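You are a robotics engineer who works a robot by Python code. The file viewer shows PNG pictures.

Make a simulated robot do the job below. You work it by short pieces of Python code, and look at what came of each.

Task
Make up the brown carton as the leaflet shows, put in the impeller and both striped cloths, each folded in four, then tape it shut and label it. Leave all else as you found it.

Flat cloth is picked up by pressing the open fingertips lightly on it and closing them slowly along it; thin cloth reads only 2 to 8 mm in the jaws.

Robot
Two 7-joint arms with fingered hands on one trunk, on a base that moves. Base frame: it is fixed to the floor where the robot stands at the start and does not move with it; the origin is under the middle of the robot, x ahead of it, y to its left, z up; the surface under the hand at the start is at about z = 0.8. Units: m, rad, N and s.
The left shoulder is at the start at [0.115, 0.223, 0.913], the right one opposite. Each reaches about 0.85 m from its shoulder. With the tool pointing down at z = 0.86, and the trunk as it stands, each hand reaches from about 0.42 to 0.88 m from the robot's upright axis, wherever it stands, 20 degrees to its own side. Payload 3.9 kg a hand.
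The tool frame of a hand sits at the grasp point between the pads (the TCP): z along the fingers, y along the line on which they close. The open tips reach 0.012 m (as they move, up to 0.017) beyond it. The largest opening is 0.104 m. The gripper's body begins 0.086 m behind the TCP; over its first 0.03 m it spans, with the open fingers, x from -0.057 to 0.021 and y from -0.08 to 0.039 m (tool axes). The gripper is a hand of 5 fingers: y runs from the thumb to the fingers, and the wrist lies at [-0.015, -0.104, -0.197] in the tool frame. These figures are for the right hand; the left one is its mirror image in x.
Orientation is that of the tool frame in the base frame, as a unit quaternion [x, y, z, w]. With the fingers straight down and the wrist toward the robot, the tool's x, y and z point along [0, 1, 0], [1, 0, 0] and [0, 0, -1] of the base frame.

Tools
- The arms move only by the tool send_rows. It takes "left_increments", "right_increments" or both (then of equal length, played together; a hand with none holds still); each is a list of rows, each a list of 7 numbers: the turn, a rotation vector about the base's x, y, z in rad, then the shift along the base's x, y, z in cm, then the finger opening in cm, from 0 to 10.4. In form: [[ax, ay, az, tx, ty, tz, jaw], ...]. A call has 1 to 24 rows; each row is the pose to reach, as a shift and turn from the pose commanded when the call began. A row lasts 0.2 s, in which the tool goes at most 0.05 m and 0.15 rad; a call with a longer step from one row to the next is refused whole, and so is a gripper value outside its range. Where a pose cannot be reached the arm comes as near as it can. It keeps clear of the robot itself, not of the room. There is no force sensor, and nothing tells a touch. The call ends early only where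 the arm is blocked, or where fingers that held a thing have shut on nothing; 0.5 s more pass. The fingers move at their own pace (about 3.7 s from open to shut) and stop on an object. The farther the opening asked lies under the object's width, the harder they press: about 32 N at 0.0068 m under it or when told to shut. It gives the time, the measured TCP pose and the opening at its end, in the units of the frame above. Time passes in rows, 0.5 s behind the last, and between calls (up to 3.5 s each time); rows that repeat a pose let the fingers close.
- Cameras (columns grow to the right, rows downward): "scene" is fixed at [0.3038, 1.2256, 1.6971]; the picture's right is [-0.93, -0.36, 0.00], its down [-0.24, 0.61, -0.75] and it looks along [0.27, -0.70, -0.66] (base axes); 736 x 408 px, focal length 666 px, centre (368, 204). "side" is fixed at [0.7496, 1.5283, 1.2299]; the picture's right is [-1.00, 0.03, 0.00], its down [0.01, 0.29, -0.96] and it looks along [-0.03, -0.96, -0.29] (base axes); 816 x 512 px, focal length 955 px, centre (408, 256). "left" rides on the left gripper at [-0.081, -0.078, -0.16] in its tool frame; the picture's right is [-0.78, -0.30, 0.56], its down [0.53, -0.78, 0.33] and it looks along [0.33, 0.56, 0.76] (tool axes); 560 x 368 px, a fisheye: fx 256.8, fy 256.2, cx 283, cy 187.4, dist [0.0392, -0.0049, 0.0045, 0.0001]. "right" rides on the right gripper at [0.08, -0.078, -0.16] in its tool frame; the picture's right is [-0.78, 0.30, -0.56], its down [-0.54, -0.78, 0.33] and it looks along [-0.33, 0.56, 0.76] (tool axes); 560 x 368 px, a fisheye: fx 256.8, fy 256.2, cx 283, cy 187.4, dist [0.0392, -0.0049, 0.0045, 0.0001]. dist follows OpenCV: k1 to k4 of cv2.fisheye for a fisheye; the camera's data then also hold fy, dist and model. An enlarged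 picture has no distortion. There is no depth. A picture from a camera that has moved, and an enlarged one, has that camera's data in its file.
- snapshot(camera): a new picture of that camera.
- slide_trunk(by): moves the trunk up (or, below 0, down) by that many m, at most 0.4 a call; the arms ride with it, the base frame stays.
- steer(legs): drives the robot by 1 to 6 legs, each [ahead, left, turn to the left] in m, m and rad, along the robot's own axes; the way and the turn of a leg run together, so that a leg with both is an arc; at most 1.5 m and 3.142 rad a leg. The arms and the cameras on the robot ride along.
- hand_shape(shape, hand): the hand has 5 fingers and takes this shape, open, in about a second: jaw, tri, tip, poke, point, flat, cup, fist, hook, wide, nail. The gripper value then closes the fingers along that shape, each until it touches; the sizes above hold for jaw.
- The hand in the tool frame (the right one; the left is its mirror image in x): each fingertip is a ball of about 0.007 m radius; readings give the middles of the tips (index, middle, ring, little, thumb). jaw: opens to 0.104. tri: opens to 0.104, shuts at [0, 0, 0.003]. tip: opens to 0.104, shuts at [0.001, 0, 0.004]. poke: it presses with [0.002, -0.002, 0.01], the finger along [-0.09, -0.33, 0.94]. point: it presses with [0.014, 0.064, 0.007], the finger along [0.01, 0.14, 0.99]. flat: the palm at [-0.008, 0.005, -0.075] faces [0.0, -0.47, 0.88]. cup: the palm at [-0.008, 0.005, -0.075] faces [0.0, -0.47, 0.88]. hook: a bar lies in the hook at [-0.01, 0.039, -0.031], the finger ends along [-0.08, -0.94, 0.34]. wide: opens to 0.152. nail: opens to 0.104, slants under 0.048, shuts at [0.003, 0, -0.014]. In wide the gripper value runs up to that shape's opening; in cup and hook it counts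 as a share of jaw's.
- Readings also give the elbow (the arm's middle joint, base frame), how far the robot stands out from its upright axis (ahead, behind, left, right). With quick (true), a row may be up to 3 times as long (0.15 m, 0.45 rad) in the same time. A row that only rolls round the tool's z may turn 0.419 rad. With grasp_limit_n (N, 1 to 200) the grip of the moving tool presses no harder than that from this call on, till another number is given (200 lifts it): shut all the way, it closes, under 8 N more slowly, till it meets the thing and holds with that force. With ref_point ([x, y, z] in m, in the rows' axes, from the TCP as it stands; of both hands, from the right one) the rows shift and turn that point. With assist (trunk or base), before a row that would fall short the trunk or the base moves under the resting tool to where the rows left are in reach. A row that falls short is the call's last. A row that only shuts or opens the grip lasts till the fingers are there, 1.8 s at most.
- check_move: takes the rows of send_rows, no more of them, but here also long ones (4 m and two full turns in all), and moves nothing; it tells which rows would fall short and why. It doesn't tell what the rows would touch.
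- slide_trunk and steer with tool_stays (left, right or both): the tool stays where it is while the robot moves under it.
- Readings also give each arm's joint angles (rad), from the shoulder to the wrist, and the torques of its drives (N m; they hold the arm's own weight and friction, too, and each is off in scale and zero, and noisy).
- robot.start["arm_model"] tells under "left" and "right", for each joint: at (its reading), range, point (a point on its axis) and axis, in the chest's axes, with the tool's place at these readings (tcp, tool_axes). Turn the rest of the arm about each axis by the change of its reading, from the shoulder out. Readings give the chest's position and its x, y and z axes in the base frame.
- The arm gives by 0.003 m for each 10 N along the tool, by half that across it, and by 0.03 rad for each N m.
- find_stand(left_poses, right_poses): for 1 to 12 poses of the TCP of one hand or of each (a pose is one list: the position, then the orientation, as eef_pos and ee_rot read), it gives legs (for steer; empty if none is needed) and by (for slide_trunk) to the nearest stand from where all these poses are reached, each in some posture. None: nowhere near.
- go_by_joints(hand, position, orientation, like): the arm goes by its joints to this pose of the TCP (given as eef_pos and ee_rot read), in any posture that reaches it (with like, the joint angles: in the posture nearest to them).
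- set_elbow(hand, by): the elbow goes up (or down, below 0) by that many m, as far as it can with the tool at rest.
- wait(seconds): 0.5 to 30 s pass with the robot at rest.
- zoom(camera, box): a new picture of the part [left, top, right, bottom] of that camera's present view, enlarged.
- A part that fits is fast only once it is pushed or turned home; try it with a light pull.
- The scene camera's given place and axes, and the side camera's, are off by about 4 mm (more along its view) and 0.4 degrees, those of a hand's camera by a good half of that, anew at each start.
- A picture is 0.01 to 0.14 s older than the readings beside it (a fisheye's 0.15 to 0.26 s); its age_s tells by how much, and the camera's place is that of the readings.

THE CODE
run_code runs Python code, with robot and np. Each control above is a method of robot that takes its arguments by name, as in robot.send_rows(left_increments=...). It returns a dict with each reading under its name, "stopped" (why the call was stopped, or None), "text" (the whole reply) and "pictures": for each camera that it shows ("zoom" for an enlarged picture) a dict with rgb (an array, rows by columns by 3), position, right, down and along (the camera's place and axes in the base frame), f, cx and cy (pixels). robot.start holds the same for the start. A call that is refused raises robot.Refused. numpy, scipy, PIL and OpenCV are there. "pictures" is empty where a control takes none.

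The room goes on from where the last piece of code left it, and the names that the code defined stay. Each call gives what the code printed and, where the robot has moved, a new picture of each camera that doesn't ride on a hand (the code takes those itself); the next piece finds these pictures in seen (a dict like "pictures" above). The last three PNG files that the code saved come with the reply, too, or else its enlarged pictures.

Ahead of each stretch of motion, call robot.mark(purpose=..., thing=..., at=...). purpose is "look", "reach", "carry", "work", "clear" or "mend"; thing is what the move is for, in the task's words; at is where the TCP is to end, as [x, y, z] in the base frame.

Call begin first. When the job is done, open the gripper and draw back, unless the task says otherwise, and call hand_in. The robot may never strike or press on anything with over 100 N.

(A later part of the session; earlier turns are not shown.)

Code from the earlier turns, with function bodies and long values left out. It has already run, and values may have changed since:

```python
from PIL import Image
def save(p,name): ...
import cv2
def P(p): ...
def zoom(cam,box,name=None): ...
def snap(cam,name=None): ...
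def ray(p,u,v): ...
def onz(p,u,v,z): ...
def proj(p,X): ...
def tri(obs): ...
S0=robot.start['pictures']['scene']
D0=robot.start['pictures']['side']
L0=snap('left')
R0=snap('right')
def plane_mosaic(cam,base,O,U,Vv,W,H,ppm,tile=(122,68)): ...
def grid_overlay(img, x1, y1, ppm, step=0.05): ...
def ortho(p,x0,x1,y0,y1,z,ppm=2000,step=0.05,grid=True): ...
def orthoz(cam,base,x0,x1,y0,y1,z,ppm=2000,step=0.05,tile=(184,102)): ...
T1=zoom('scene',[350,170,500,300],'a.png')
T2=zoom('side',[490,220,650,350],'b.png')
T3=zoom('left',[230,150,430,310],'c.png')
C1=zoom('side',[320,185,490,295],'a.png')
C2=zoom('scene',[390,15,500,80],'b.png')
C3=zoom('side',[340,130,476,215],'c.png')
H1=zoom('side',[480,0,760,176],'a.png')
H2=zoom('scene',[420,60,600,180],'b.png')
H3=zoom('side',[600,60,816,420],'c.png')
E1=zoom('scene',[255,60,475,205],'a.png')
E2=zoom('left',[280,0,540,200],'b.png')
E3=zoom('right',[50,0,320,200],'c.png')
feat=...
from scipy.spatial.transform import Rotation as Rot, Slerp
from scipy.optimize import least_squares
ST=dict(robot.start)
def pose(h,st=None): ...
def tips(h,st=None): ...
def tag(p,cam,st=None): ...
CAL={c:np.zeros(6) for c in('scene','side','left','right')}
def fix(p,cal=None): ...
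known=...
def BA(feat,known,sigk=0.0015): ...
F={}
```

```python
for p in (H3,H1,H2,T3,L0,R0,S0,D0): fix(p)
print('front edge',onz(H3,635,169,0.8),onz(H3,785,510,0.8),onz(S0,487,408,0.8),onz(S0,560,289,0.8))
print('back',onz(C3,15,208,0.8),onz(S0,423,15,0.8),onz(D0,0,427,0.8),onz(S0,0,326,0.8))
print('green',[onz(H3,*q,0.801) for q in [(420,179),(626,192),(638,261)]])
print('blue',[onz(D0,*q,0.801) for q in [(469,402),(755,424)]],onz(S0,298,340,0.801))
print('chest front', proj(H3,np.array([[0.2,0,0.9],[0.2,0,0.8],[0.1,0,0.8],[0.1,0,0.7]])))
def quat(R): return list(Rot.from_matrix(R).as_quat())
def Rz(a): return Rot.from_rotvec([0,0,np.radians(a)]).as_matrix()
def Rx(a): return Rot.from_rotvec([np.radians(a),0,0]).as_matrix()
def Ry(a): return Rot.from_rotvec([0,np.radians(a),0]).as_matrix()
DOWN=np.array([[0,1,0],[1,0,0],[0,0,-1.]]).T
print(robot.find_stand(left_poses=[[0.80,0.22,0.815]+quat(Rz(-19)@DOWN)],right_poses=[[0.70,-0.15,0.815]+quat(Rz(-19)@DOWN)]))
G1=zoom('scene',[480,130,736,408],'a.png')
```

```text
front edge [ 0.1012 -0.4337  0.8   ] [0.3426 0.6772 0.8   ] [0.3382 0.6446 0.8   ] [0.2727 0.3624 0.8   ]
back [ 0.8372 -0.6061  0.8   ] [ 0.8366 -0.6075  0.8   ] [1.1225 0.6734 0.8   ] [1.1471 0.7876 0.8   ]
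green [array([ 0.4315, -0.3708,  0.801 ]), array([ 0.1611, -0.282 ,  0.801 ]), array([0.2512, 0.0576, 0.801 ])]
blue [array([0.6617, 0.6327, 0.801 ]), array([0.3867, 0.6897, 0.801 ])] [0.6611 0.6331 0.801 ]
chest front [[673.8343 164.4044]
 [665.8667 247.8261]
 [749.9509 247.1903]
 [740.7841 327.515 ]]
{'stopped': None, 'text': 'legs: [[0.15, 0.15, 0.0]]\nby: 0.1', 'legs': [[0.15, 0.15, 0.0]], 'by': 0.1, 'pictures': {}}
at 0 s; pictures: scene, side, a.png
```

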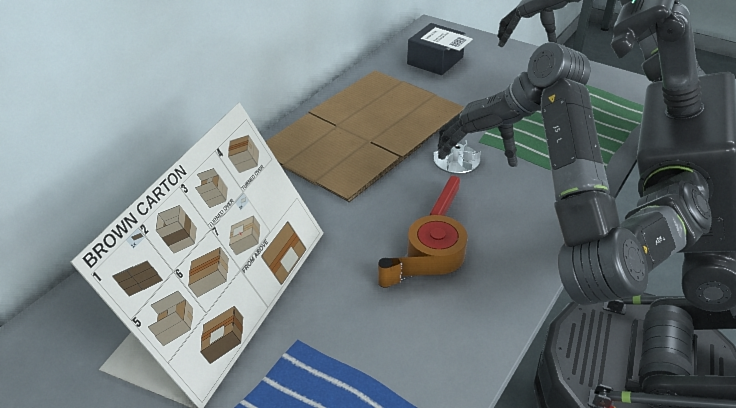

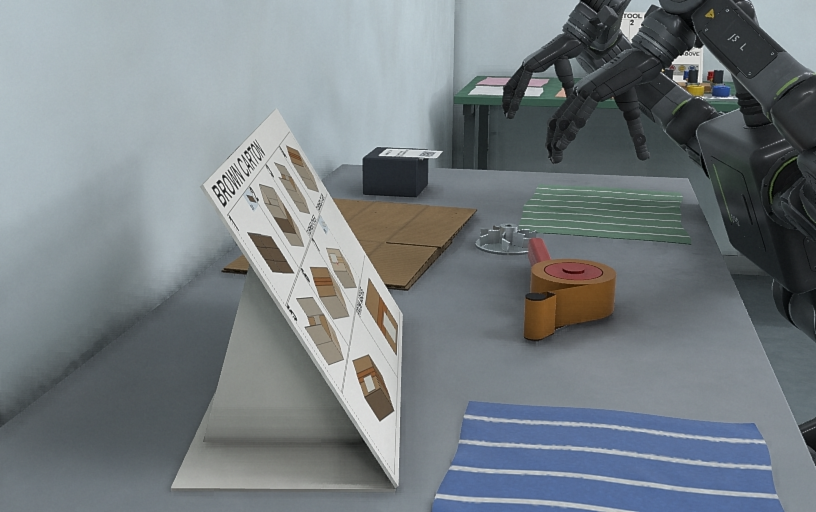

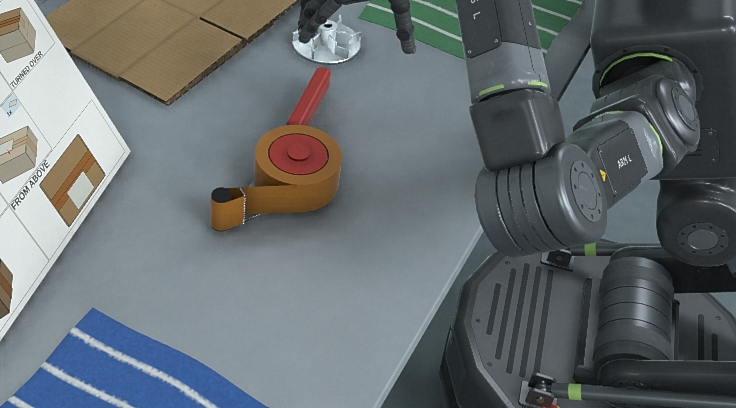

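```python
a=ortho(T1,0.42,0.62,0.14,0.50,0.855,3000,0.02); b=ortho(T3,0.42,0.62,0.14,0.50,0.843,3000,0.02)
Image.fromarray(np.vstack([a,b])).save('a.png')
print(tri([(T1,452,18),(T2,250,72)]),tri([(T1,476,24),(T2,297,72)]))
print(onz(T3,301,298,0.803),onz(T3,278,247,0.803))
```

```text
(array([0.5305, 0.172 , 0.8439]), [0.0005, 0.0005]) (array([0.5136, 0.1739, 0.8447]), [0.0, 0.0])
[0.4864 0.2868 0.803 ] [0.5197 0.2857 0.803 ]
at 0 s; pictures: a.png
```

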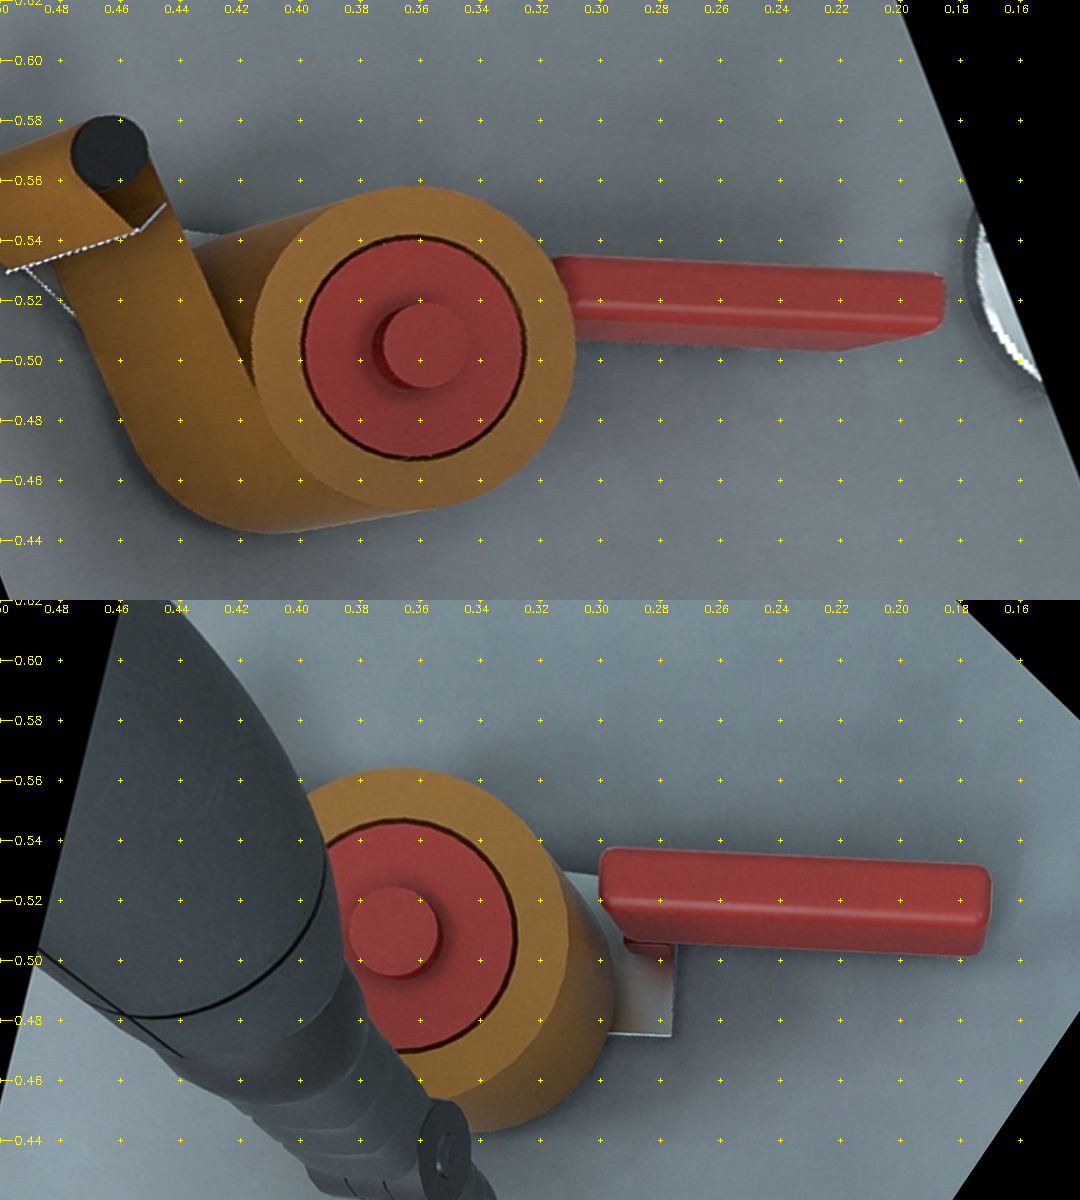

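```python
def upd(r):
    global ST
    if 'left_eef_pos' in r: ST=dict(r)
    return r
def show(r=None):
    r=r or ST
    print('t',r['time_s'],'stopped',r.get('stopped'))
    for h in('left','right'): print(h,r[h+'_eef_pos'],r[h+'_ee_rot'],'w',r[h+'_width'],'q',r[h+'_joint angles'],'el',r[h+'_elbow'])
    print('base',r['robot x, y, heading'],'chest',r['chest position'],r['chest axes'][0],'trunk',r['trunk travel left (down, up)'],r['stands out'])
_zoom,_snap=zoom,snap
def zoom(cam,box,name=None): return fix(tag(_zoom(cam,box,name),cam))
def snap(cam,name=None): return fix(tag(_snap(cam,name),cam))
robot.mark(purpose='reach',thing='brown carton',at=[0.70,-0.19,0.81])
r=upd(robot.slide_trunk(by=0.2)); show()
```

```text
t 3.2 stopped None
left [0.461, 0.2782, 1.1901] [0.707, 0.707, -0.001, 0.002] w 0.1036 q [1.78, 0.953, -0.918, 1.845, 1.353, -1.862, 0.768] el [0.227, 0.481, 1.187]
right [0.4601, -0.1717, 1.1786] [0.708, 0.706, 0.001, 0.001] w 0.1036 q [1.951, 0.764, -1.187, 1.894, -1.751, 1.787, -2.075] el [0.262, -0.436, 1.231]
base [-0.0001, -0.0019, -0.002] chest [-0.0104, 0.0005, 1.1472] [0.998, 0.0, -0.063] trunk [-0.262, 0.129] [0.54, 0.39, 0.56, 0.51]
at 3 s; pictures: scene, side
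```

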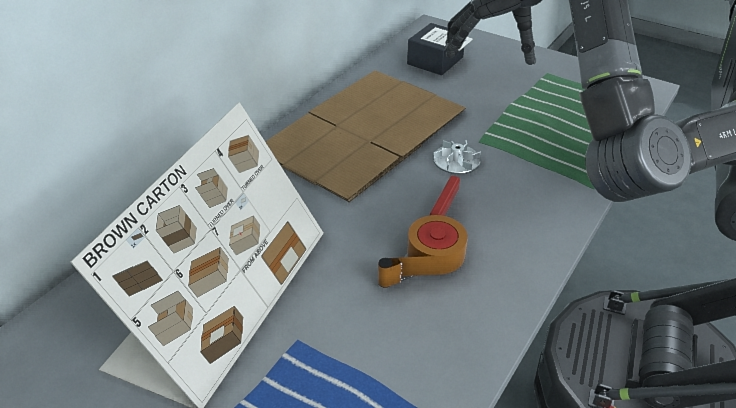

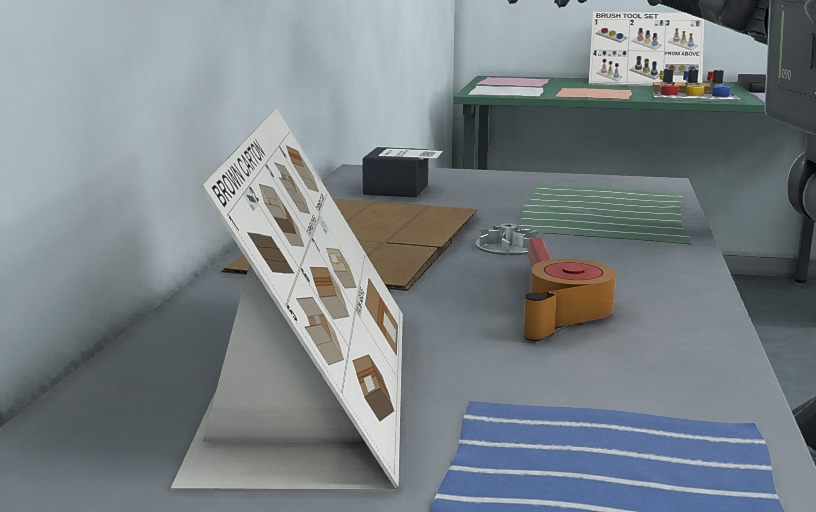

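```python
def ony(p,u,v,y):
    o,d=ray(p,u,v); return o+d*(y-o[1])/d[1]
D=fix(tag(seen['side'],'side')); S=fix(tag(seen['scene'],'scene'))
print([ony(D,788,185,y) for y in(-0.07,0,0.07)],[ony(D,765,110,y) for y in(-0.1,0,0.1)],[ony(D,800,425,y) for y in(0,0.2)])
AM=robot.start['arm_model']
def chest_of(st=None):
    st=st or ST
    return np.array(st['chest position'],float),np.array(st['chest axes'],float).T
def rv(w,a):
    K=np.array([[0,-w[2],w[1]],[w[2],0,-w[0]],[-w[1],w[0],0]]); return np.eye(3)+np.sin(a)*K+(1-np.cos(a))*K@K
ARM={}
for h in('left','right'):
    m=AM[h]; ax=np.array(m['axis']); ax/=np.linalg.norm(ax,axis=1)[:,None]
    U_,_,V_=np.linalg.svd(np.array(m['tool_axes']).T)
    ARM[h]=dict(at=np.array(m['at']),rg=np.array(m['range']),pt=np.array(m['point']),ax=ax,tcp=np.array(m['tcp']),R=U_@V_)
def fk(h,q,ch=None):
    a=ARM[h]; t,R=ch or chest_of(); t=t.copy(); R=R.copy(); pts=[];axs=[]
    for i in range(7):
        pts.append(R@a['pt'][i]+t); axs.append(R@a['ax'][i])
        Q=rv(a['ax'][i],q[i]-a['at'][i]); t=t+R@(a['pt'][i]-Q@a['pt'][i]); R=R@Q
    return R@a['tcp']+t,R@a['R'],np.array(pts),np.array(axs)
def ik(h,p,R,q0,ch=None,it=60,center=0.02):
    a=ARM[h]; q=np.array(q0,float); lo=a['rg'][:,0]+0.03; hi=a['rg'][:,1]-0.03; mid=(lo+hi)/2; sp=(hi-lo)/2
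    for k in range(it):
        pp,RR,pts,axs=fk(h,q,ch); e=np.r_[p-pp,0.25*Rot.from_matrix(R@RR.T).as_rotvec()]
        J=np.vstack([np.cross(axs,pp-pts).T,0.25*axs.T])
        w=np.ones(7)
        for _ in range(2):
            Jw=J*w; Jp=Jw.T@np.linalg.inv(Jw@Jw.T+2e-4*np.eye(6)); z=(q-mid)/sp
            dq=Jp@e+(np.eye(7)-Jp@Jw)@(-center*8*z**5*w*(k<it-12))
            w=np.where(((q<=lo+1e-6)&(dq<0))|((q>=hi-1e-6)&(dq>0)),0.,w)
        n=np.abs(dq).max(); q=np.clip(q+dq*min(1,0.3/max(n,1e-9)),lo,hi)
        if n<1e-4: break
    pp,RR,pts,axs=fk(h,q,ch)
    return q,np.linalg.norm(p-pp),np.linalg.norm(Rot.from_matrix(R@RR.T).as_rotvec())
for h in('left','right'):
    p,R,pts,axs=fk(h,ST[h+'_joint angles']); print(p,pose(h)[0],pts[3],ST[h+'_elbow'],(pts[5:]-p)@R,axs[6]@R)
zoom('side',[640,0,816,300],'a.png');
```

```text
[array([ 0.0477, -0.07  ,  0.8676]), array([0.0785, 0.    , 0.8835]), array([0.1093, 0.07  , 0.8993])] [array([ 0.0899, -0.1   ,  0.9929]), array([0.1305, 0.    , 1.0074]), array([0.1711, 0.1   , 1.0219])] [array([0.0056, 0.    , 0.4448]), array([0.1031, 0.2   , 0.5476])]
[0.4583 0.2781 1.1914] [0.461  0.2782 1.1901] [0.2256 0.481  1.1868] [0.227, 0.481, 1.187] [[ 0.015  -0.1044 -0.1973]
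 [ 0.015  -0.0713 -0.1533]] [-0.     -0.6018 -0.7986]
[ 0.4578 -0.1717  1.1791] [ 0.4601 -0.1717  1.1786] [ 0.2616 -0.4361  1.2303] [0.262, -0.436, 1.231] [[-0.015  -0.1045 -0.1972]
 [-0.015  -0.0714 -0.1533]] [0.     0.6018 0.7986]
at 3 s; pictures: a.png
```

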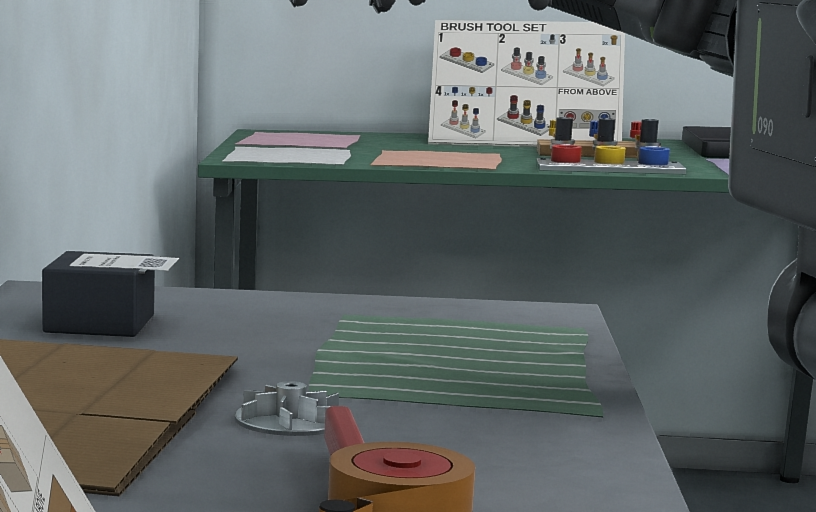

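```python
p0,R0_=pose('left',robot.start)
for n,(u,v,xo) in dict(lMCP=(334,278,.05),lPIP=(291,355,.05),lDIP=(263,396,.05),ltip=(238,421,.043),rMCP=(298,268,.035),rPIP=(243,362,.035),rDIP=(228,420,.035),mMCP=(280,260,.016),mPIP=(213,360,.018),thb=(425,290,0),thm=(440,330,0),thIP=(464,405,0.006),tht=(474,452,0),back1=(280,250,.02),back2=(440,142,.015),und1=(352,294,.05),und2=(530,222,.03),fl1=(443,122,.015),fl2=(546,200,.015),fl3=(468,50,.015),fl4=(622,145,.015)).items():
    print(n,((ony(H1,u,v,p0[1]+xo)-p0)@R0_).round(3))
Image.fromarray(np.hstack([snap('left')['rgb'],snap('right')['rgb']]).astype(np.uint8)).save('a.png')
```

```text
lMCP [ 0.05   0.022 -0.083]
lPIP [ 0.05   0.039 -0.05 ]
lDIP [ 0.05   0.05  -0.032]
ltip [ 0.043  0.059 -0.02 ]
rMCP [ 0.035  0.034 -0.086]
rPIP [ 0.035  0.056 -0.045]
rDIP [ 0.035  0.062 -0.019]
mMCP [ 0.016  0.038 -0.087]
mPIP [ 0.018  0.067 -0.043]
thb [-0.    -0.031 -0.071]
thm [-0.    -0.039 -0.053]
thIP [ 0.006 -0.051 -0.02 ]
tht [ 0.    -0.058  0.003]
back1 [ 0.02   0.039 -0.092]
back2 [ 0.015 -0.03  -0.138]
und1 [ 0.05   0.013 -0.076]
und2 [ 0.03  -0.068 -0.104]
fl1 [ 0.015 -0.03  -0.146]
fl2 [ 0.015 -0.078 -0.112]
fl3 [ 0.015 -0.039 -0.177]
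fl4 [ 0.015 -0.11  -0.136]
at 3 s; pictures: a.png
```

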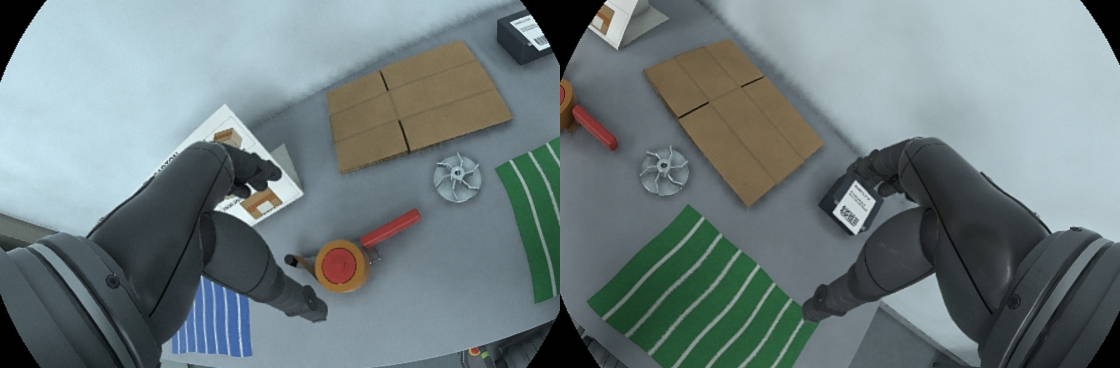

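```python
def mosaicK(cam,yaw,u0,u1,v0,v1,z,ppm=2500,step=0.02,tile=(150,84),base=None):
    R=Rz(yaw); base=base or snap(cam)
    im=plane_mosaic(cam,base,R@np.array([u1,v1,z]),R@np.array([0,-1.,0]),R@np.array([-1.,0,0]),v1-v0,u1-u0,ppm,tile)
    return grid_overlay(im,u1,v1,ppm,step)
def orthoK(p,yaw,u0,u1,v0,v1,z,ppm=2500,step=0.02):
    R=Rz(yaw); us,vs=np.meshgrid(np.arange(int((v1-v0)*ppm))/ppm,np.arange(int((u1-u0)*ppm))/ppm)
    X=np.stack([u1-vs,v1-us,np.full_like(us,z)],-1)@R.T; q=proj(p,X).astype(np.float32)
    return grid_overlay(cv2.remap(np.asarray(p['rgb']).astype(np.uint8),q[...,0],q[...,1],cv2.INTER_CUBIC),u1,v1,ppm,step)
def put(im,name='a.png'): Image.fromarray(np.asarray(im).astype(np.uint8)).save(name)
put(mosaicK('scene',-18.9,0.56,0.90,0.03,0.53,0.813,2500),'a.png')
Z1=zoom('scene',[275,150,375,206],'b.png')
Z2=zoom('right',[170,90,290,210],'c.png')
```

```text
at 3 s; pictures: a.png, b.png, c.png
```

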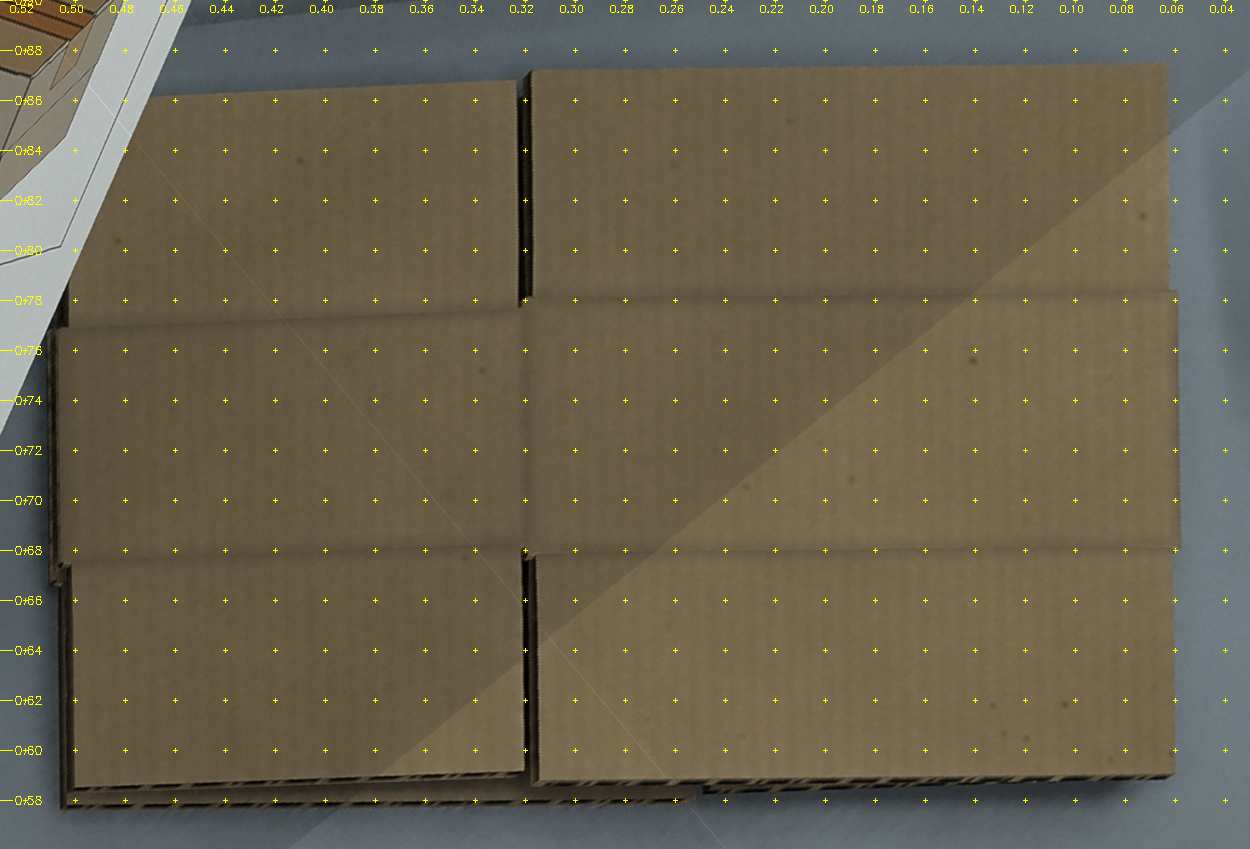

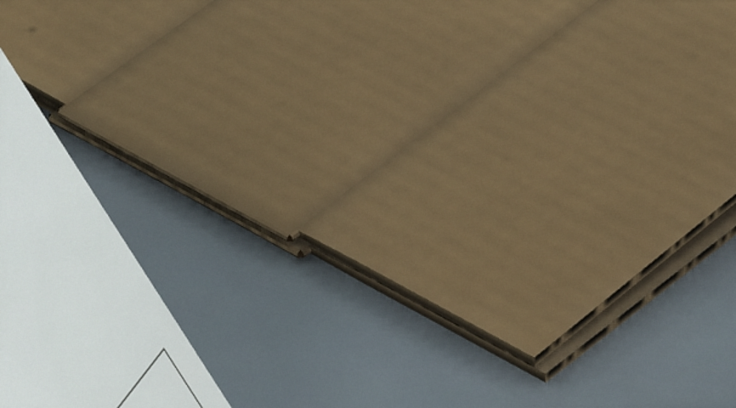

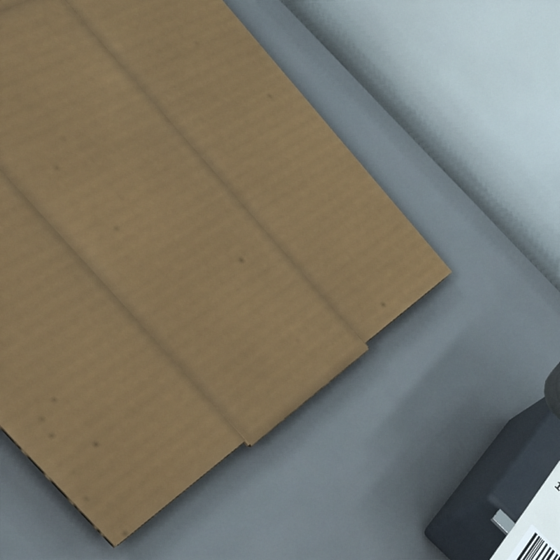

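```python
src=r'''
from scipy.interpolate import PchipInterpolator, CubicSpline
from scipy.spatial.transform import RotationSpline
def nrm(v): v=np.asarray(v,float); return v/np.linalg.norm(v)
def frame(y,z):
    z=nrm(z); y=np.asarray(y,float); y=nrm(y-z*(y@z)); return np.stack([np.cross(y,z),y,z],1)
def rot(ax,deg): return rv(nrm(ax),np.radians(deg))
ZU=np.array([0,0,1.])
# ---------- hand model (right hand; left mirrored)
T_OPEN=np.array([[0.006,0.058,0.003],[-0.011,0.059,0.004],[-0.028,0.06,0],[-0.043,0.057,-0.019],[0,-0.059,0.002]])
T_SHUT=np.array([[0.006,0.007,0.004],[-0.011,0.007,0.004],[-0.027,0.008,0],[-0.042,0.01,-0.012],[0,-0.008,0.003]])
MCP=np.array([[0.004,0.033,-0.086],[-0.014,0.035,-0.087],[-0.032,0.032,-0.086],[-0.048,0.022,-0.083]])
SHAPES={}
def tips_tool(h,jaw):
    t=np.array(SHAPES[jaw]) if isinstance(jaw,str) else T_SHUT+(T_OPEN-T_SHUT)*jaw/0.104
    return t*([-1,1,1] if h=='left' else [1,1,1])
def hand_caps(h,p,R,jaw):
    t=tips_tool('right',jaw); C=[]
    for i in range(4):
        d=t[i]-MCP[i]; L=np.linalg.norm(d); l=[0.049,0.0505,0.049,0.040][i]; e=np.sqrt(max(l*l-L*L/4,0))
        n=nrm(np.cross(d,[1,0,0])); pip=MCP[i]+d/2+n*e
        C+=[(MCP[i],pip,0.009),(pip,t[i],0.0075)]
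    tb=np.array([-0.003,-0.026,-0.09]); tm=tb+(t[4]-tb)*0.45+np.array([0,-0.004,0])
    C+=[(tb,tm,0.014),(tm,t[4],0.008)]
    for x in(0.008,-0.018,-0.043): C.append((np.array([x,0.026,-0.085]),np.array([x*0.6-0.006,-0.042,-0.12]),0.015))
    C+=[(np.array([-0.015,-0.064,-0.143]),np.array([-0.015,-0.08,-0.164]),0.038),(np.array([0.08,-0.085,-0.168]),np.array([0.03,-0.085,-0.168]),0.02)]
    m=np.array([-1,1,1.]) if h=='left' else np.ones(3)
    return [(p+R@(a*m),p+R@(b*m),r) for a,b,r in C]
def arm_caps(h,q,ch=None):
    p,R,pts,axs=fk(h,q,ch)
    return [(pts[5]-0.02*axs[5],pts[5]+0.02*axs[5],0.046),(pts[3],pts[5],0.045),(pts[3]-0.02*axs[3],pts[3]+0.02*axs[3],0.058),(pts[1],pts[3],0.055)]
def cap_pts(C,n=7):
    s=np.linspace(0,1,n)[:,None]
    return np.vstack([np.c_[a+(b-a)*s,np.full(n,r)] for a,b,r in C])
def d_caps(A,B):
    a=cap_pts(A);b=cap_pts(B); return (np.linalg.norm(a[:,None,:3]-b[None,:,:3],axis=2)-a[:,None,3]-b[None,:,3]).min()
def d_box(C,box,n=9):
    c,R,hs=box; a=cap_pts(C,n); q=np.abs((a[:,:3]-c)@R)-hs
    return (np.linalg.norm(np.maximum(q,0),axis=1)+np.minimum(q.max(1),0)-a[:,3]).min()
RT=Rz(-12.3)
def tbox(u0,u1,v0,v1,z0,z1,R=RT): return (R@np.array([u0+u1,v0+v1,z0+z1])/2,R,np.array([u1-u0,v1-v0,z1-z0])/2)
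_o=np.array([0.8873,0.8037,1.068]);_u=np.array([0.8727,0.3809,1.068])-_o;_v=np.array([0.737,0.80,0.80])-_o
_R=frame(_u,_v)
ENV={'table':tbox(0.19,0.947,-0.41,1.4,0.76,0.80),'wall':tbox(0.947,1.1,-1,1.5,0,2),'leaflet':(_o+_u/2+_v/2,_R,np.array([0.004,0.212,0.155])),
 'stand':tbox(0.73,0.93,0.38,0.80,0.8,0.805,Rz(-2)),'block':tbox(0.69,0.835,-0.24,-0.128,0.8,0.876),
 'imp':tbox(0.47,0.575,0.12,0.226,0.8,0.833),'gunroll':tbox(0.45,0.583,0.305,0.478,0.8,0.858,np.eye(3)),'gunhandle':tbox(0.509,0.538,0.17,0.305,0.8,0.846,np.eye(3))}
def chest_at(x,y,hd,z=1.147,lean=3.6,dx=-0.0104):
    R=Rz(hd); return (np.array([x,y,0])+R@np.array([dx,0,z]),R@Ry(lean))
def chest_box(ch): return (ch[0]+ch[1]@np.array([0,0,-0.05]),ch[1],np.array([0.11,0.14,0.15]))
def clear(C,env=None,skip=()):
    return {k:round(float(d_box(C,b)),3) for k,b in (env or ENV).items() if k not in skip}
def near(C,lim=0.03,env=None,skip=()): return {k:v for k,v in clear(C,env,skip).items() if v<lim}
def render(caps,boxes,view,ctr,ppm=900,size=(520,520),lines=()):
    r,u=np.array(view[0],float),np.array(view[1],float); dd=np.cross(r,u)
    im=np.full((size[1],size[0],3),255,np.uint8)
    def px(X): return (int(size[0]/2+(X-ctr)@r*ppm),int(size[1]/2-(X-ctr)@u*ppm))
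    for (a,b,rad),col in sorted(caps,key=lambda c:(c[0][0]+c[0][1])@dd):
        cv2.line(im,px(a),px(b),(0,0,0),int(2*rad*ppm)+2,cv2.LINE_AA); cv2.line(im,px(a),px(b),col,max(1,int(2*rad*ppm)),cv2.LINE_AA)
    for (c,R,hs),col in boxes:
        V=[c+R@(hs*[i,j,k]) for i in(-1,1) for j in(-1,1) for k in(-1,1)]
        for i in range(8):
            for b in(1,2,4):
                if not i&b: cv2.line(im,px(V[i]),px(V[i|b]),col,1,cv2.LINE_AA)
    for a,b in lines: cv2.line(im,px(a),px(b),(200,0,0),1,cv2.LINE_AA)
    return im
def views(L,Rr,extra,ctr,yaw,ppm=700,size=(500,440),other=()):
    caps=[(c,(150,200,255)) for c in L]+[(c,(255,190,150)) for c in Rr]+[(c,(230,200,60)) for c in other]
    bx=[(b,(150,150,150)) for b in ENV.values()]+[(b,(150,80,0)) for b in extra]; R=Rz(yaw); u,v=R[:,0],R[:,1]
    return np.hstack([render(caps,bx,w,np.array(ctr,float),ppm,size) for w in((-v,u),(-v,ZU),(u,ZU))])
# ---------- paths
CMD={}
def sync(h=None,jaw=None):
    for k in([h] if h else('left','right')):
        p,R=pose(k); CMD[k]=(p,R,jaw if jaw is not None else (CMD[k][2] if k in CMD else min(0.104,ST[k+'_width'])))
def ang(A,B): return np.linalg.norm(Rot.from_matrix(A@B.T).as_rotvec())
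def dense(W,smooth=True,N=400):
    P=np.array([w[0] for w in W],float); Rs=Rot.from_matrix(np.array([w[1] for w in W])); J=np.array([w[2] for w in W],float)
    d=[max(np.linalg.norm(P[i+1]-P[i]),ang(W[i+1][1],W[i][1])/3,abs(J[i+1]-J[i]),1e-4) for i in range(len(W)-1)]
    t=np.r_[0,np.cumsum(d)]; t/=t[-1]; s=np.linspace(0,1,N)
    Pp=PchipInterpolator(t,P)(s) if smooth else np.stack([np.interp(s,t,P[:,i]) for i in range(3)],1)
    return Pp,Slerp(t,Rs)(s).as_matrix(),np.interp(s,t,J)
def path(W,v=0.035,w=0.11,n=None,smooth=True,e0=0.35,e1=0.25,ramp=3):
    Pp,Rs,J=dense(W,smooth)
    dr=np.linalg.norm(Rot.from_matrix(Rs[1:]@Rs[:-1].transpose(0,2,1)).as_rotvec(),axis=1)
    c=np.r_[0,np.cumsum(np.maximum(np.maximum(np.linalg.norm(np.diff(Pp,axis=0),axis=1)/v,dr/w),np.abs(np.diff(J))/0.03)+1e-9)]
    def prof(n):
        k=np.arange(n); return np.minimum(1,np.minimum(e0+(1-e0)*k/ramp,e1+(1-e1)*(n-1-k)/ramp))
    if n is None:
        n=1
        while prof(n).sum()<c[-1]: n+=1
    x=np.cumsum(prof(n)); x=x/x[-1]*c[-1]; f=np.interp(x,c,np.arange(len(c))); out=[]
    for a in f:
        i=min(int(a),len(c)-2); b=a-i
        out.append((Pp[i]*(1-b)+Pp[i+1]*b,Rot.from_rotvec(b*Rot.from_matrix(Rs[i+1]@Rs[i].T).as_rotvec()).as_matrix()@Rs[i],J[i]*(1-b)+J[i+1]*b))
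    out[-1]=(np.array(W[-1][0],float),W[-1][1],W[-1][2])
    return out
def to(h,*W,**k): return path([CMD[h]]+list(W),**k)
def both(WL,WR,**k):
    n=k.pop('n',None) or max(len(to('left',*WL,**k)),len(to('right',*WR,**k))); return to('left',*WL,n=n,**k),to('right',*WR,n=n,**k)
def mkrows(h,T,c=None):
    p0,R0,_=c or CMD[h]
    return [[float(x) for x in np.r_[Rot.from_matrix(R@R0.T).as_rotvec(),100*(p-p0),np.clip(100*j,0,15.2 if ST[h+'_shape']=='wide' else 10.4)]] for p,R,j in T]
def pad(L,R):
    if L and R:
        n=max(len(L),len(R)); L=L+[L[-1]]*(n-len(L)); R=R+[R[-1]]*(n-len(R))
    return L,R
def chk(L=None,R=None):
    L,R=pad(L,R); n=len(L or R); idx=sorted(set(np.linspace(0,n-1,min(n,24)).round().astype(int))); a={}
    if L: a['left_increments']=mkrows('left',[L[i] for i in idx])
    if R: a['right_increments']=mkrows('right',[R[i] for i in idx])
    t=robot.check_move(**a)['text']; print('check',n,'rows:',t); return t
def run(L=None,R=None,quiet=False,**kw):
    L,R=pad(L,R); n=len(L or R); k=int(np.ceil(n/24)); cuts=np.linspace(0,n,k+1).round().astype(int)
    for a,b in zip(cuts[:-1],cuts[1:]):
        arg={}
        if L: arg['left_increments']=mkrows('left',L[a:b])
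        if R: arg['right_increments']=mkrows('right',R[a:b])
        r=upd(robot.send_rows(**arg,**kw))
        if L: CMD['left']=L[b-1]
        if R: CMD['right']=R[b-1]
        if r['stopped']:
            print('STOPPED',r['stopped']); print(r['text'][:600]); err(); raise RuntimeError('stopped')
    if not quiet: err()
    return r
def err():
    for h in('left','right'):
        p,R=pose(h); print(h,'p',p,'err mm',((p-CMD[h][0])*1000).round(1),'deg',np.degrees(Rot.from_matrix(R@CMD[h][1].T).as_rotvec()).round(1),'w',ST[h+'_width'],'q',ST[h+'_joint angles'])
def sim(h,T,q0=None,ch=None,shape=None,env=None,skip=(),lim=0.02,step=1,pr=True):
    q=np.array(q0 if q0 is not None else ST[h+'_joint angles'],float); out=[]; worst={}; eb=0; mg=9
    for i,(p,R,j) in enumerate(T):
        if i%step and i<len(T)-1: continue
        q,e,er=ik(h,p,R,q,ch,it=30); C=hand_caps(h,p,R,shape or j)+arm_caps(h,q,ch); out.append((q,C))
        eb=max(eb,e+er/4); mg=min(mg,np.minimum(q-ARM[h]['rg'][:,0],ARM[h]['rg'][:,1]-q).min())
        for k,v in near(C,lim,env,skip).items():
            if v<worst.get(k,(9,))[0]: worst[k]=(v,i)
    if pr: print(h,'n',len(T),'ikerr %.4f'%eb,'margin %.2f'%mg,'q',q.round(2),worst)
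    return out
def drive_to(x,y,hd,**kw):
    bx,by,bh=ST['robot x, y, heading']; dh=(np.radians(hd)-bh+np.pi)%(2*np.pi)-np.pi
    d=Rz(-np.degrees(bh+dh/2))@np.array([x-bx,y-by,0]); s=1 if abs(dh)<1e-6 else (dh/2)/np.sin(dh/2)
    r=upd(robot.steer(legs=[[float(d[0]*s),float(d[1]*s),float(dh)]],**kw)); sync(); print('base',r['robot x, y, heading'],r['stopped']); return r
'''
open('lib.py','w').write(src); exec(src)
sync(jaw=0.104)
def gunpose(roller,bT,phi):
    c,s=np.cos(np.radians(phi)),np.sin(np.radians(phi)); gY=-(c*ZU+s*bT); gX=c*bT-s*ZU
    return np.array(roller,float),np.stack([gX,gY,np.cross(gX,gY)],1)
GRIP=(np.array([-0.035,-0.187,-0.012]),np.array([[0,1,0],[1,0,0],[0,0,-1.]]).T)
def gun_tcp(g,jaw=0.0): return (g[0]+g[1]@GRIP[0],g[1]@GRIP[1],jaw)
def gun_caps(g):
    o,R=g; C=[((0,0,-0.015),(0,0,0.015),0.0127),((-0.035,-0.175,0),(-0.035,-0.283,0),0.014)]
    C+=[((-0.0604+0.028*np.cos(a),-0.1048+0.028*np.sin(a),0),(-0.0604+0.028*np.cos(a+0.8),-0.1048+0.028*np.sin(a+0.8),0),0.028) for a in np.arange(0,6.28,0.785)]
    return [(o+R@np.array(a),o+R@np.array(b),r) for a,b,r in C]
def pass_poses(c,bT,ztop,L=0.26):
    r=0.0127; z=ZU; c=np.array([c[0],c[1],ztop])
    return [gunpose(c-bT*(L/2+r)-0.055*z,bT,-5),gunpose(c-bT*(L/2+r),bT,0),gunpose(c-bT*(L/2-0.04)+r*z,bT,15),gunpose(c+r*z,bT,30),gunpose(c+bT*L/2+r*z,bT,50),gunpose(c+bT*(L/2+r)-0.055*z,bT,60),gunpose(c+bT*(L/2+r)-0.055*z,bT,25)]
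ch=chest_at(0,0,0)
q0=ST['right_joint angles']
for ztop in(0.993,0.902):
  for dl in(20,35,50,70):
    for cx,cy in((0.55,-0.1),(0.55,0.05),(0.48,-0.1),(0.62,-0.1)):
        bT=Rz(90+dl)[:,0]; G=pass_poses((cx,cy),bT,ztop); T=path([(*fk('right',q0,ch)[:2],0.02)]+[gun_tcp(g,0.02) for g in G],v=0.06,w=0.2)
        print(ztop,dl,cx,cy,end=' '); sim('right',T,q0,ch,env={'chest':chest_box(ch)},lim=0.0)
```

```text
0.993 20 0.55 -0.1 right n 28 ikerr 0.1194 margin 0.03 q [ 2.4   0.3  -2.15  2.06 -2.83  0.47 -2.97] {'chest': (-0.015, 22)}
0.993 20 0.55 0.05 right n 28 ikerr 0.1142 margin 0.03 q [ 2.24 -0.07 -2.04  1.72 -2.83  0.55 -2.97] {'chest': (-0.024, 21)}
0.993 20 0.48 -0.1 right n 28 ikerr 0.1368 margin 0.03 q [ 2.42  0.36 -2.1   2.29 -2.83  0.67 -2.97] {'chest': (-0.018, 22)}
0.993 20 0.62 -0.1 right n 28 ikerr 0.1467 margin 0.03 q [ 2.35  0.24 -2.22  1.8  -2.83  0.27 -2.97] {'chest': (-0.013, 22)}
0.993 35 0.55 -0.1 right n 29 ikerr 0.3948 margin 0.03 q [ 1.98 -0.37 -2.54  0.06 -2.83 -1.55 -2.76] {'chest': (-0.009, 21)}
0.993 35 0.55 0.05 right n 29 ikerr 0.1551 margin 0.03 q [ 2.34  0.04 -2.03  1.85 -2.83  0.32 -2.97] {'chest': (-0.024, 23)}
0.993 35 0.48 -0.1 right n 29 ikerr 0.1244 margin 0.03 q [ 2.53  0.48 -2.09  2.39 -2.83  0.4  -2.97] {}
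0.993 35 0.62 -0.1 right n 29 ikerr 0.3338 margin 0.03 q [ 1.93 -0.37 -2.54  0.06 -2.83 -1.36 -2.81] {'chest': (-0.006, 22)}
0.993 50 0.55 -0.1 right n 30 ikerr 0.4352 margin 0.03 q [ 2.   -0.37 -2.54  0.06 -2.83 -1.98 -2.97] {'chest': (-0.01, 23)}
0.993 50 0.55 0.05 right n 30 ikerr 0.4456 margin 0.03 q [ 1.82 -0.37 -2.2   0.06 -2.83 -1.62 -2.97] {'chest': (-0.009, 21)}
0.993 50 0.48 -0.1 right n 30 ikerr 0.5003 margin 0.03 q [ 2.01 -0.37 -2.54  0.06 -2.83 -1.98 -2.97] {'chest': (-0.011, 22)}
0.993 50 0.62 -0.1 right n 30 ikerr 0.3808 margin 0.03 q [ 1.79 -0.08 -2.3   0.06 -2.76 -1.83 -2.97] {'chest': (-0.002, 24)}
0.993 70 0.55 -0.1 right n 31 ikerr 0.5164 margin 0.03 q [ 1.79 -0.09 -2.06  0.06 -2.83 -1.98 -2.97] {}
0.993 70 0.55 0.05 right n 31 ikerr 0.4680 margin 0.03 q [ 1.82 -0.37 -2.2   0.06 -2.83 -1.98 -2.97] {'chest': (-0.009, 23)}
0.993 70 0.48 -0.1 right n 31 ikerr 0.5719 margin 0.03 q [ 1.92 -0.37 -2.54  0.06 -2.83 -1.98 -2.97] {'chest': (-0.008, 24)}
0.993 70 0.62 -0.1 right n 31 ikerr 0.4670 margin 0.03 q [ 1.76 -0.03 -2.04  0.06 -2.83 -1.98 -2.97] {}
0.902 20 0.55 -0.1 right n 28 ikerr 0.1896 margin 0.03 q [ 2.29  0.22 -2.23  2.04 -2.83  0.55 -2.97] {'chest': (-0.02, 22)}
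0.902 20 0.55 0.05 right n 28 ikerr 0.1559 margin 0.03 q [ 2.13 -0.15 -2.12  1.69 -2.83  0.62 -2.97] {'chest': (-0.021, 20)}
0.902 20 0.48 -0.1 right n 28 ikerr 0.1896 margin 0.03 q [ 2.28  0.23 -2.14  2.27 -2.83  0.8  -2.97] {'chest': (-0.021, 22)}
0.902 20 0.62 -0.1 right n 28 ikerr 0.3264 margin 0.03 q [ 1.67 -0.37 -2.54  0.06 -2.83 -0.95 -2.9 ] {'chest': (-0.004, 21)}
0.902 35 0.55 -0.1 right n 29 ikerr 0.4282 margin 0.03 q [ 1.74 -0.37 -2.54  0.06 -2.83 -1.45 -2.97] {'chest': (-0.004, 22)}
0.902 35 0.55 0.05 right n 29 ikerr 0.1822 margin 0.03 q [ 2.22 -0.07 -2.09  1.84 -2.83  0.44 -2.97] {'chest': (-0.023, 22)}
0.902 35 0.48 -0.1 right n 29 ikerr 0.1598 margin 0.03 q [ 2.37  0.32 -2.11  2.41 -2.83  0.62 -2.97] {}
0.902 35 0.62 -0.1 right n 29 ikerr 0.3682 margin 0.03 q [ 1.72 -0.37 -2.54  0.06 -2.83 -1.27 -2.97] {'chest': (-0.004, 23)}
0.902 50 0.55 -0.1 right n 30 ikerr 0.4699 margin 0.03 q [ 1.62 -0.11 -2.54  0.06 -2.3  -1.98 -2.97] {'chest': (-0.002, 24)}
0.902 50 0.55 0.05 right n 30 ikerr 0.4841 margin 0.03 q [ 1.59 -0.37 -2.25  0.06 -2.83 -1.57 -2.97] {'chest': (-0.005, 26)}
0.902 50 0.48 -0.1 right n 30 ikerr 0.5331 margin 0.03 q [ 1.76 -0.37 -2.54  0.06 -2.83 -1.98 -2.97] {'chest': (-0.004, 23)}
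0.902 50 0.62 -0.1 right n 30 ikerr 0.4222 margin 0.03 q [ 1.59 -0.08 -2.3   0.06 -2.79 -1.79 -2.97] {}
0.902 70 0.55 -0.1 right n 31 ikerr 0.5582 margin 0.03 q [ 1.54 -0.07 -1.91  0.06 -2.83 -1.98 -2.97] {}
0.902 70 0.55 0.05 right n 31 ikerr 0.5075 margin 0.03 q [ 1.67 -0.37 -2.54  0.06 -2.83 -1.85 -2.97] {'chest': (-0.004, 23)}
0.902 70 0.48 -0.1 right n 31 ikerr 0.6095 margin 0.03 q [ 1.53 -0.15 -2.19  0.06 -2.83 -1.98 -2.97] {'chest': (-0.002, 24)}
0.902 70 0.62 -0.1 right n 31 ikerr 0.4742 margin 0.03 q [ 1.69 -0.03 -1.85  0.06 -2.83 -1.98 -2.97] {}
at 3 s; pictures: none, as the robot has not moved
```

```python
src2=r'''
def rvs(w,a):
    K=np.array([[0,-w[2],w[1]],[w[2],0,-w[0]],[-w[1],w[0],0]]); a=np.asarray(a)[...,None,None]
    return np.eye(3)+np.sin(a)*K+(1-np.cos(a))*(K@K)
def sp1(w,a,b):
    a=a-(a@w)[...,None]*w; b=b-(b@w)[...,None]*w
    return np.arctan2(np.cross(a,b)@w,(a*b).sum(-1))
def dav(R,a1,a2,a3,sg):
    A=a1@a3; B=a1@np.cross(a2,a3); t=R@a3
    t2=np.arctan2(B,A)+sg*np.arccos(np.clip(t@a1/np.hypot(A,B),-1,1))
    t1=sp1(a1,rvs(a2,t2)@a3,t)
    M=(rvs(a1,t1)@rvs(a2,t2)).transpose(0,2,1)@R
    return np.stack([t1,t2,sp1(a3,np.tile(a2,(len(R),1)),M@a2)],1)
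PSI=np.radians(np.arange(-180,180,6))
def ik_all(h,p,R,ch=None):
    a=ARM[h]; t,Rc=ch or chest_of(); p=Rc.T@(p-t); R=Rc.T@R; ax=a['ax']; S=a['pt'][1]; E=a['pt'][3]; W0=a['pt'][5]
    Rw=R@a['R'].T; W=p+Rw@(W0-a['tcp']); d=np.linalg.norm(W-S)
    q4=np.linspace(0.16,a['rg'][3,1],200); Wq=E+rvs(ax[3],q4-a['at'][3])@(W0-E); dd=np.linalg.norm(Wq-S,axis=1)
    if d>dd.max() or d<dd.min(): return None
    k=dd.argmax(); q4=np.interp(-d,-dd[k:],q4[k:]); Q4=rv(ax[3],q4-a['at'][3]); W1=E+Q4@(W0-E)
    n1=nrm(W1-S); e1=nrm((E-S)-n1*((E-S)@n1)); F1=np.stack([n1,e1,np.cross(n1,e1)],1)
    n2=nrm(W-S); e2=nrm(-ZU+n2*n2[2]); F2=np.stack([n2,e2,np.cross(n2,e2)],1)
    Rs=rvs(n2,PSI*(1 if h=='left' else -1))@F2@F1.T; Rr=(Rs@Q4).transpose(0,2,1)@Rw; out=[]
    for s1 in(1,-1):
        qs=dav(Rs,ax[0],ax[1],ax[2],s1)
        for s2 in(1,-1):
            q=np.c_[qs,np.full(len(PSI),q4-a['at'][3]),dav(Rr,ax[4],ax[5],ax[6],s2)]+a['at']; mid=a['rg'].mean(1)
            out.append((q-mid+np.pi)%(2*np.pi)-np.pi+mid)
    Q=np.vstack(out); m=np.minimum(Q-a['rg'][:,0],a['rg'][:,1]-Q).min(1)
    el=np.tile((S+Rs@(E-S))@Rc.T+t,(4,1)); ps=np.tile(np.degrees(PSI),4)
    ok=(m>0.0)&(ps>-5)&(ps<150)&(el[:,2]>0.87)
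    return (Q[ok],m[ok],el[ok],ps[ok]) if ok.any() else None
def plan(h,T,ch=None,q0=None,maxstep=0.6,w6=None):
    cost=None; back=[]; sols=[]
    for i,(p,R,j) in enumerate(T):
        s=ik_all(h,p,R,ch)
        if s is None: return None,'unreach %d'%i
        Q,m,el,ps=s; c=np.maximum(0,0.35-m)**2*20+((ps-55)/60)**2*0.05
        if cost is None:
            if q0 is not None: c=c+np.where(np.abs(Q-q0).max(1)<0.7,((Q-q0)**2).sum(1)*5,1e6)
            if w6 is not None: c=c+np.where(Q[:,5]*w6>0,0,1e6)
            cost=c
        else:
            dq=Q[:,None]-sols[-1][0][None]; tot=cost[None]+(dq**2).sum(2)+1e6*(np.abs(dq).max(2)>maxstep); back.append(tot.argmin(1)); cost=tot.min(1)+c
        if cost.min()>=1e6: return None,'break %d'%i
        sols.append(s)
    k=cost.argmin(); idx=[k]
    for b in back[::-1]: k=b[k]; idx.append(k)
    idx=idx[::-1]; Q=np.array([s[0][k] for s,k in zip(sols,idx)]); m=min(s[1][k] for s,k in zip(sols,idx)); ps=[s[3][k] for s,k in zip(sols,idx)]
    return Q,'margin %.2f swivel %d..%d'%(m,min(ps),max(ps))
'''
open('lib2.py','w').write(src2); exec(src2)
p,R=pose('right'); s=ik_all('right',p,R); k=np.abs(s[0]-ST['right_joint angles']).max(1).argmin(); print(s[0][k],s[3][k],ST['right_joint angles'])
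p,R=pose('left'); s=ik_all('left',p,R); k=np.abs(s[0]-ST['left_joint angles']).max(1).argmin(); print(s[0][k],s[3][k],ST['left_joint angles'])
for ztop in(0.993,0.902):
  for dl in(10,30,50,70):
    for cx,cy in((0.55,-0.1),(0.55,0.05),(0.48,-0.1),(0.62,-0.1)):
        bT=Rz(90+dl)[:,0]; G=pass_poses((cx,cy),bT,ztop); T=path([gun_tcp(g,0.02) for g in G],v=0.04,w=0.1)
        Q,m=plan('right',T,ch); print(ztop,dl,cx,cy,m,'' if Q is None else (Q[0].round(1),Q[-5].round(1)))
```

```text
[ 1.9419  0.7592 -1.1797  1.8874 -1.7597  1.7902 -2.0799] 78.0 [1.951, 0.764, -1.187, 1.894, -1.751, 1.787, -2.075]
[ 1.76    0.9422 -0.8963  1.8362  1.3398 -1.8707  0.7597] 59.99999999999999 [1.78, 0.953, -0.918, 1.845, 1.353, -1.862, 0.768]
0.993 10 0.55 -0.1 margin 0.33 swivel 36..72 (array([ 0.7,  0.8, -0.1,  1.7,  1.8, -0.9, -2.2]), array([ 1.2,  0.1, -1.1,  1.9,  0.4, -1.2, -1.3]))
0.993 10 0.55 0.05 unreach 14 
0.993 10 0.48 -0.1 margin 0.24 swivel 24..78 (array([ 0.5,  0.7,  0.3,  2. ,  1.7, -1. , -2. ]), array([ 1.2,  0. , -1.2,  2.1,  0.3, -1.4, -1.2]))
0.993 10 0.62 -0.1 margin 0.33 swivel 36..72 (array([ 0.9,  0.7, -0.2,  1.4,  1.9, -0.9, -2.4]), array([ 1.3,  0.1, -1.1,  1.6,  0.4, -1. , -1.4]))
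0.993 30 0.55 -0.1 margin 0.34 swivel 36..54 (array([ 1.1,  0.7, -0.4,  1.1,  2.2, -1.2, -2.6]), array([ 1.1,  0.2, -1. ,  2.2,  0.7, -1.2, -1.6]))
0.993 30 0.55 0.05 margin 0.15 swivel 36..96 (array([ 1. ,  0.5, -0.4,  1.3,  2. , -0.9, -2.4]), array([ 1.5, -0.1, -1.5,  1.8,  0.5, -0.9, -1.1]))
0.993 30 0.48 -0.1 margin 0.12 swivel 36..59 (array([ 0.8,  0.8, -0.2,  1.5,  2.2, -1.2, -2.5]), array([ 1. ,  0.2, -1.1,  2.4,  0.5, -1.3, -1.4]))
0.993 30 0.62 -0.1 margin 0.36 swivel 42..59 (array([ 1.5,  0.5, -0.7,  0.4, -0.8,  1.4,  0.2]), array([ 1.1,  0.3, -1. ,  1.9, -2.3,  1. ,  1.4]))
0.993 50 0.55 -0.1 unreach 0 
0.993 50 0.55 0.05 unreach 0 
0.993 50 0.48 -0.1 unreach 14 
0.993 50 0.62 -0.1 unreach 0 
0.993 70 0.55 -0.1 unreach 0 
0.993 70 0.55 0.05 unreach 0 
0.993 70 0.48 -0.1 unreach 0 
0.993 70 0.62 -0.1 unreach 0 
0.902 10 0.55 -0.1 margin 0.33 swivel 36..59 (array([ 0.5,  0.7, -0. ,  1.7,  1.9, -0.8, -2.5]), array([ 1.1,  0.1, -1.3,  1.8,  0.2, -1.1, -1.2]))
0.902 10 0.55 0.05 unreach 15 
0.902 10 0.48 -0.1 margin 0.17 swivel 29..66 (array([ 0.2,  0.6,  0.3,  1.9,  1.8, -0.9, -2.3]), array([ 1. ,  0.1, -1.4,  2. ,  0.1, -1.3, -1.1]))
0.902 10 0.62 -0.1 margin 0.33 swivel 36..66 (array([ 0.7,  0.7, -0.2,  1.4,  2. , -0.8, -2.6]), array([ 1.1,  0.1, -1.2,  1.6,  0.3, -0.9, -1.3]))
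0.902 30 0.55 -0.1 margin 0.28 swivel 6..48 (array([ 0.9,  0.4,  0.2,  1. ,  1.7, -1.5, -2.7]), array([ 0.8,  0.3, -1.1,  2.1,  0.5, -1. , -1.7]))
0.902 30 0.55 0.05 margin 0.16 swivel 36..78 (array([ 0.9,  0.5, -0.4,  1.3,  2. , -0.9, -2.7]), array([ 1.2, -0.1, -1.4,  1.7,  0.3, -0.9, -1.3]))
0.902 30 0.48 -0.1 margin 0.12 swivel 29..48 (array([ 0.7,  0.6, -0. ,  1.4,  2.1, -1.3, -2.6]), array([ 0.8,  0.3, -1.2,  2.3,  0.3, -1.1, -1.6]))
0.902 30 0.62 -0.1 unreach 0 
0.902 50 0.55 -0.1 unreach 0 
0.902 50 0.55 0.05 unreach 0 
0.902 50 0.48 -0.1 unreach 13 
0.902 50 0.62 -0.1 unreach 0 
0.902 70 0.55 -0.1 unreach 0 
0.902 70 0.55 0.05 unreach 0 
0.902 70 0.48 -0.1 unreach 0 
0.902 70 0.62 -0.1 unreach 0
at 3 s; pictures: none, as the robot has not moved
```

```python
RK=Rz(-18.9); KU,KV=RK[:,0],RK[:,1]
def K(u,v,z): return RK@np.array([u,v,z])
def toK(p): return np.asarray(p)@RK
def toT(p): return np.asarray(p)@RT
def TT(u,v,z): return RT@np.array([u,v,z])
robot.mark(purpose='reach',thing='brown carton',at=[float(x) for x in K(0.71,0.10,0.82)])
b=K(0.078,0.31,0); print(b,toT(b))
drive_to(b[0],b[1],-16); show()
```

```text
[0.1742 0.268  0.    ] [0.1131 0.299  0.    ]
base [0.1778, 0.2707, -0.274] None
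t 5.2 stopped None
left [0.6946, 0.4177, 1.1898] [0.797, 0.605, -0.002, -0.002] w 0.1036 q [1.789, 0.942, -0.92, 1.845, 1.356, -1.874, 0.775] el [0.524, 0.672, 1.189]
right [0.5738, -0.0155, 1.1791] [0.797, 0.604, 0.0, 0.001] w 0.1036 q [1.953, 0.775, -1.183, 1.901, -1.747, 1.787, -2.077] el [0.308, -0.221, 1.23]
base [0.1778, 0.2707, -0.274] chest [0.1687, 0.2785, 1.1473] [0.9614, -0.2672, -0.065] trunk [-0.262, 0.129] [0.54, 0.39, 0.56, 0.51]
at 5 s; pictures: scene, side
```

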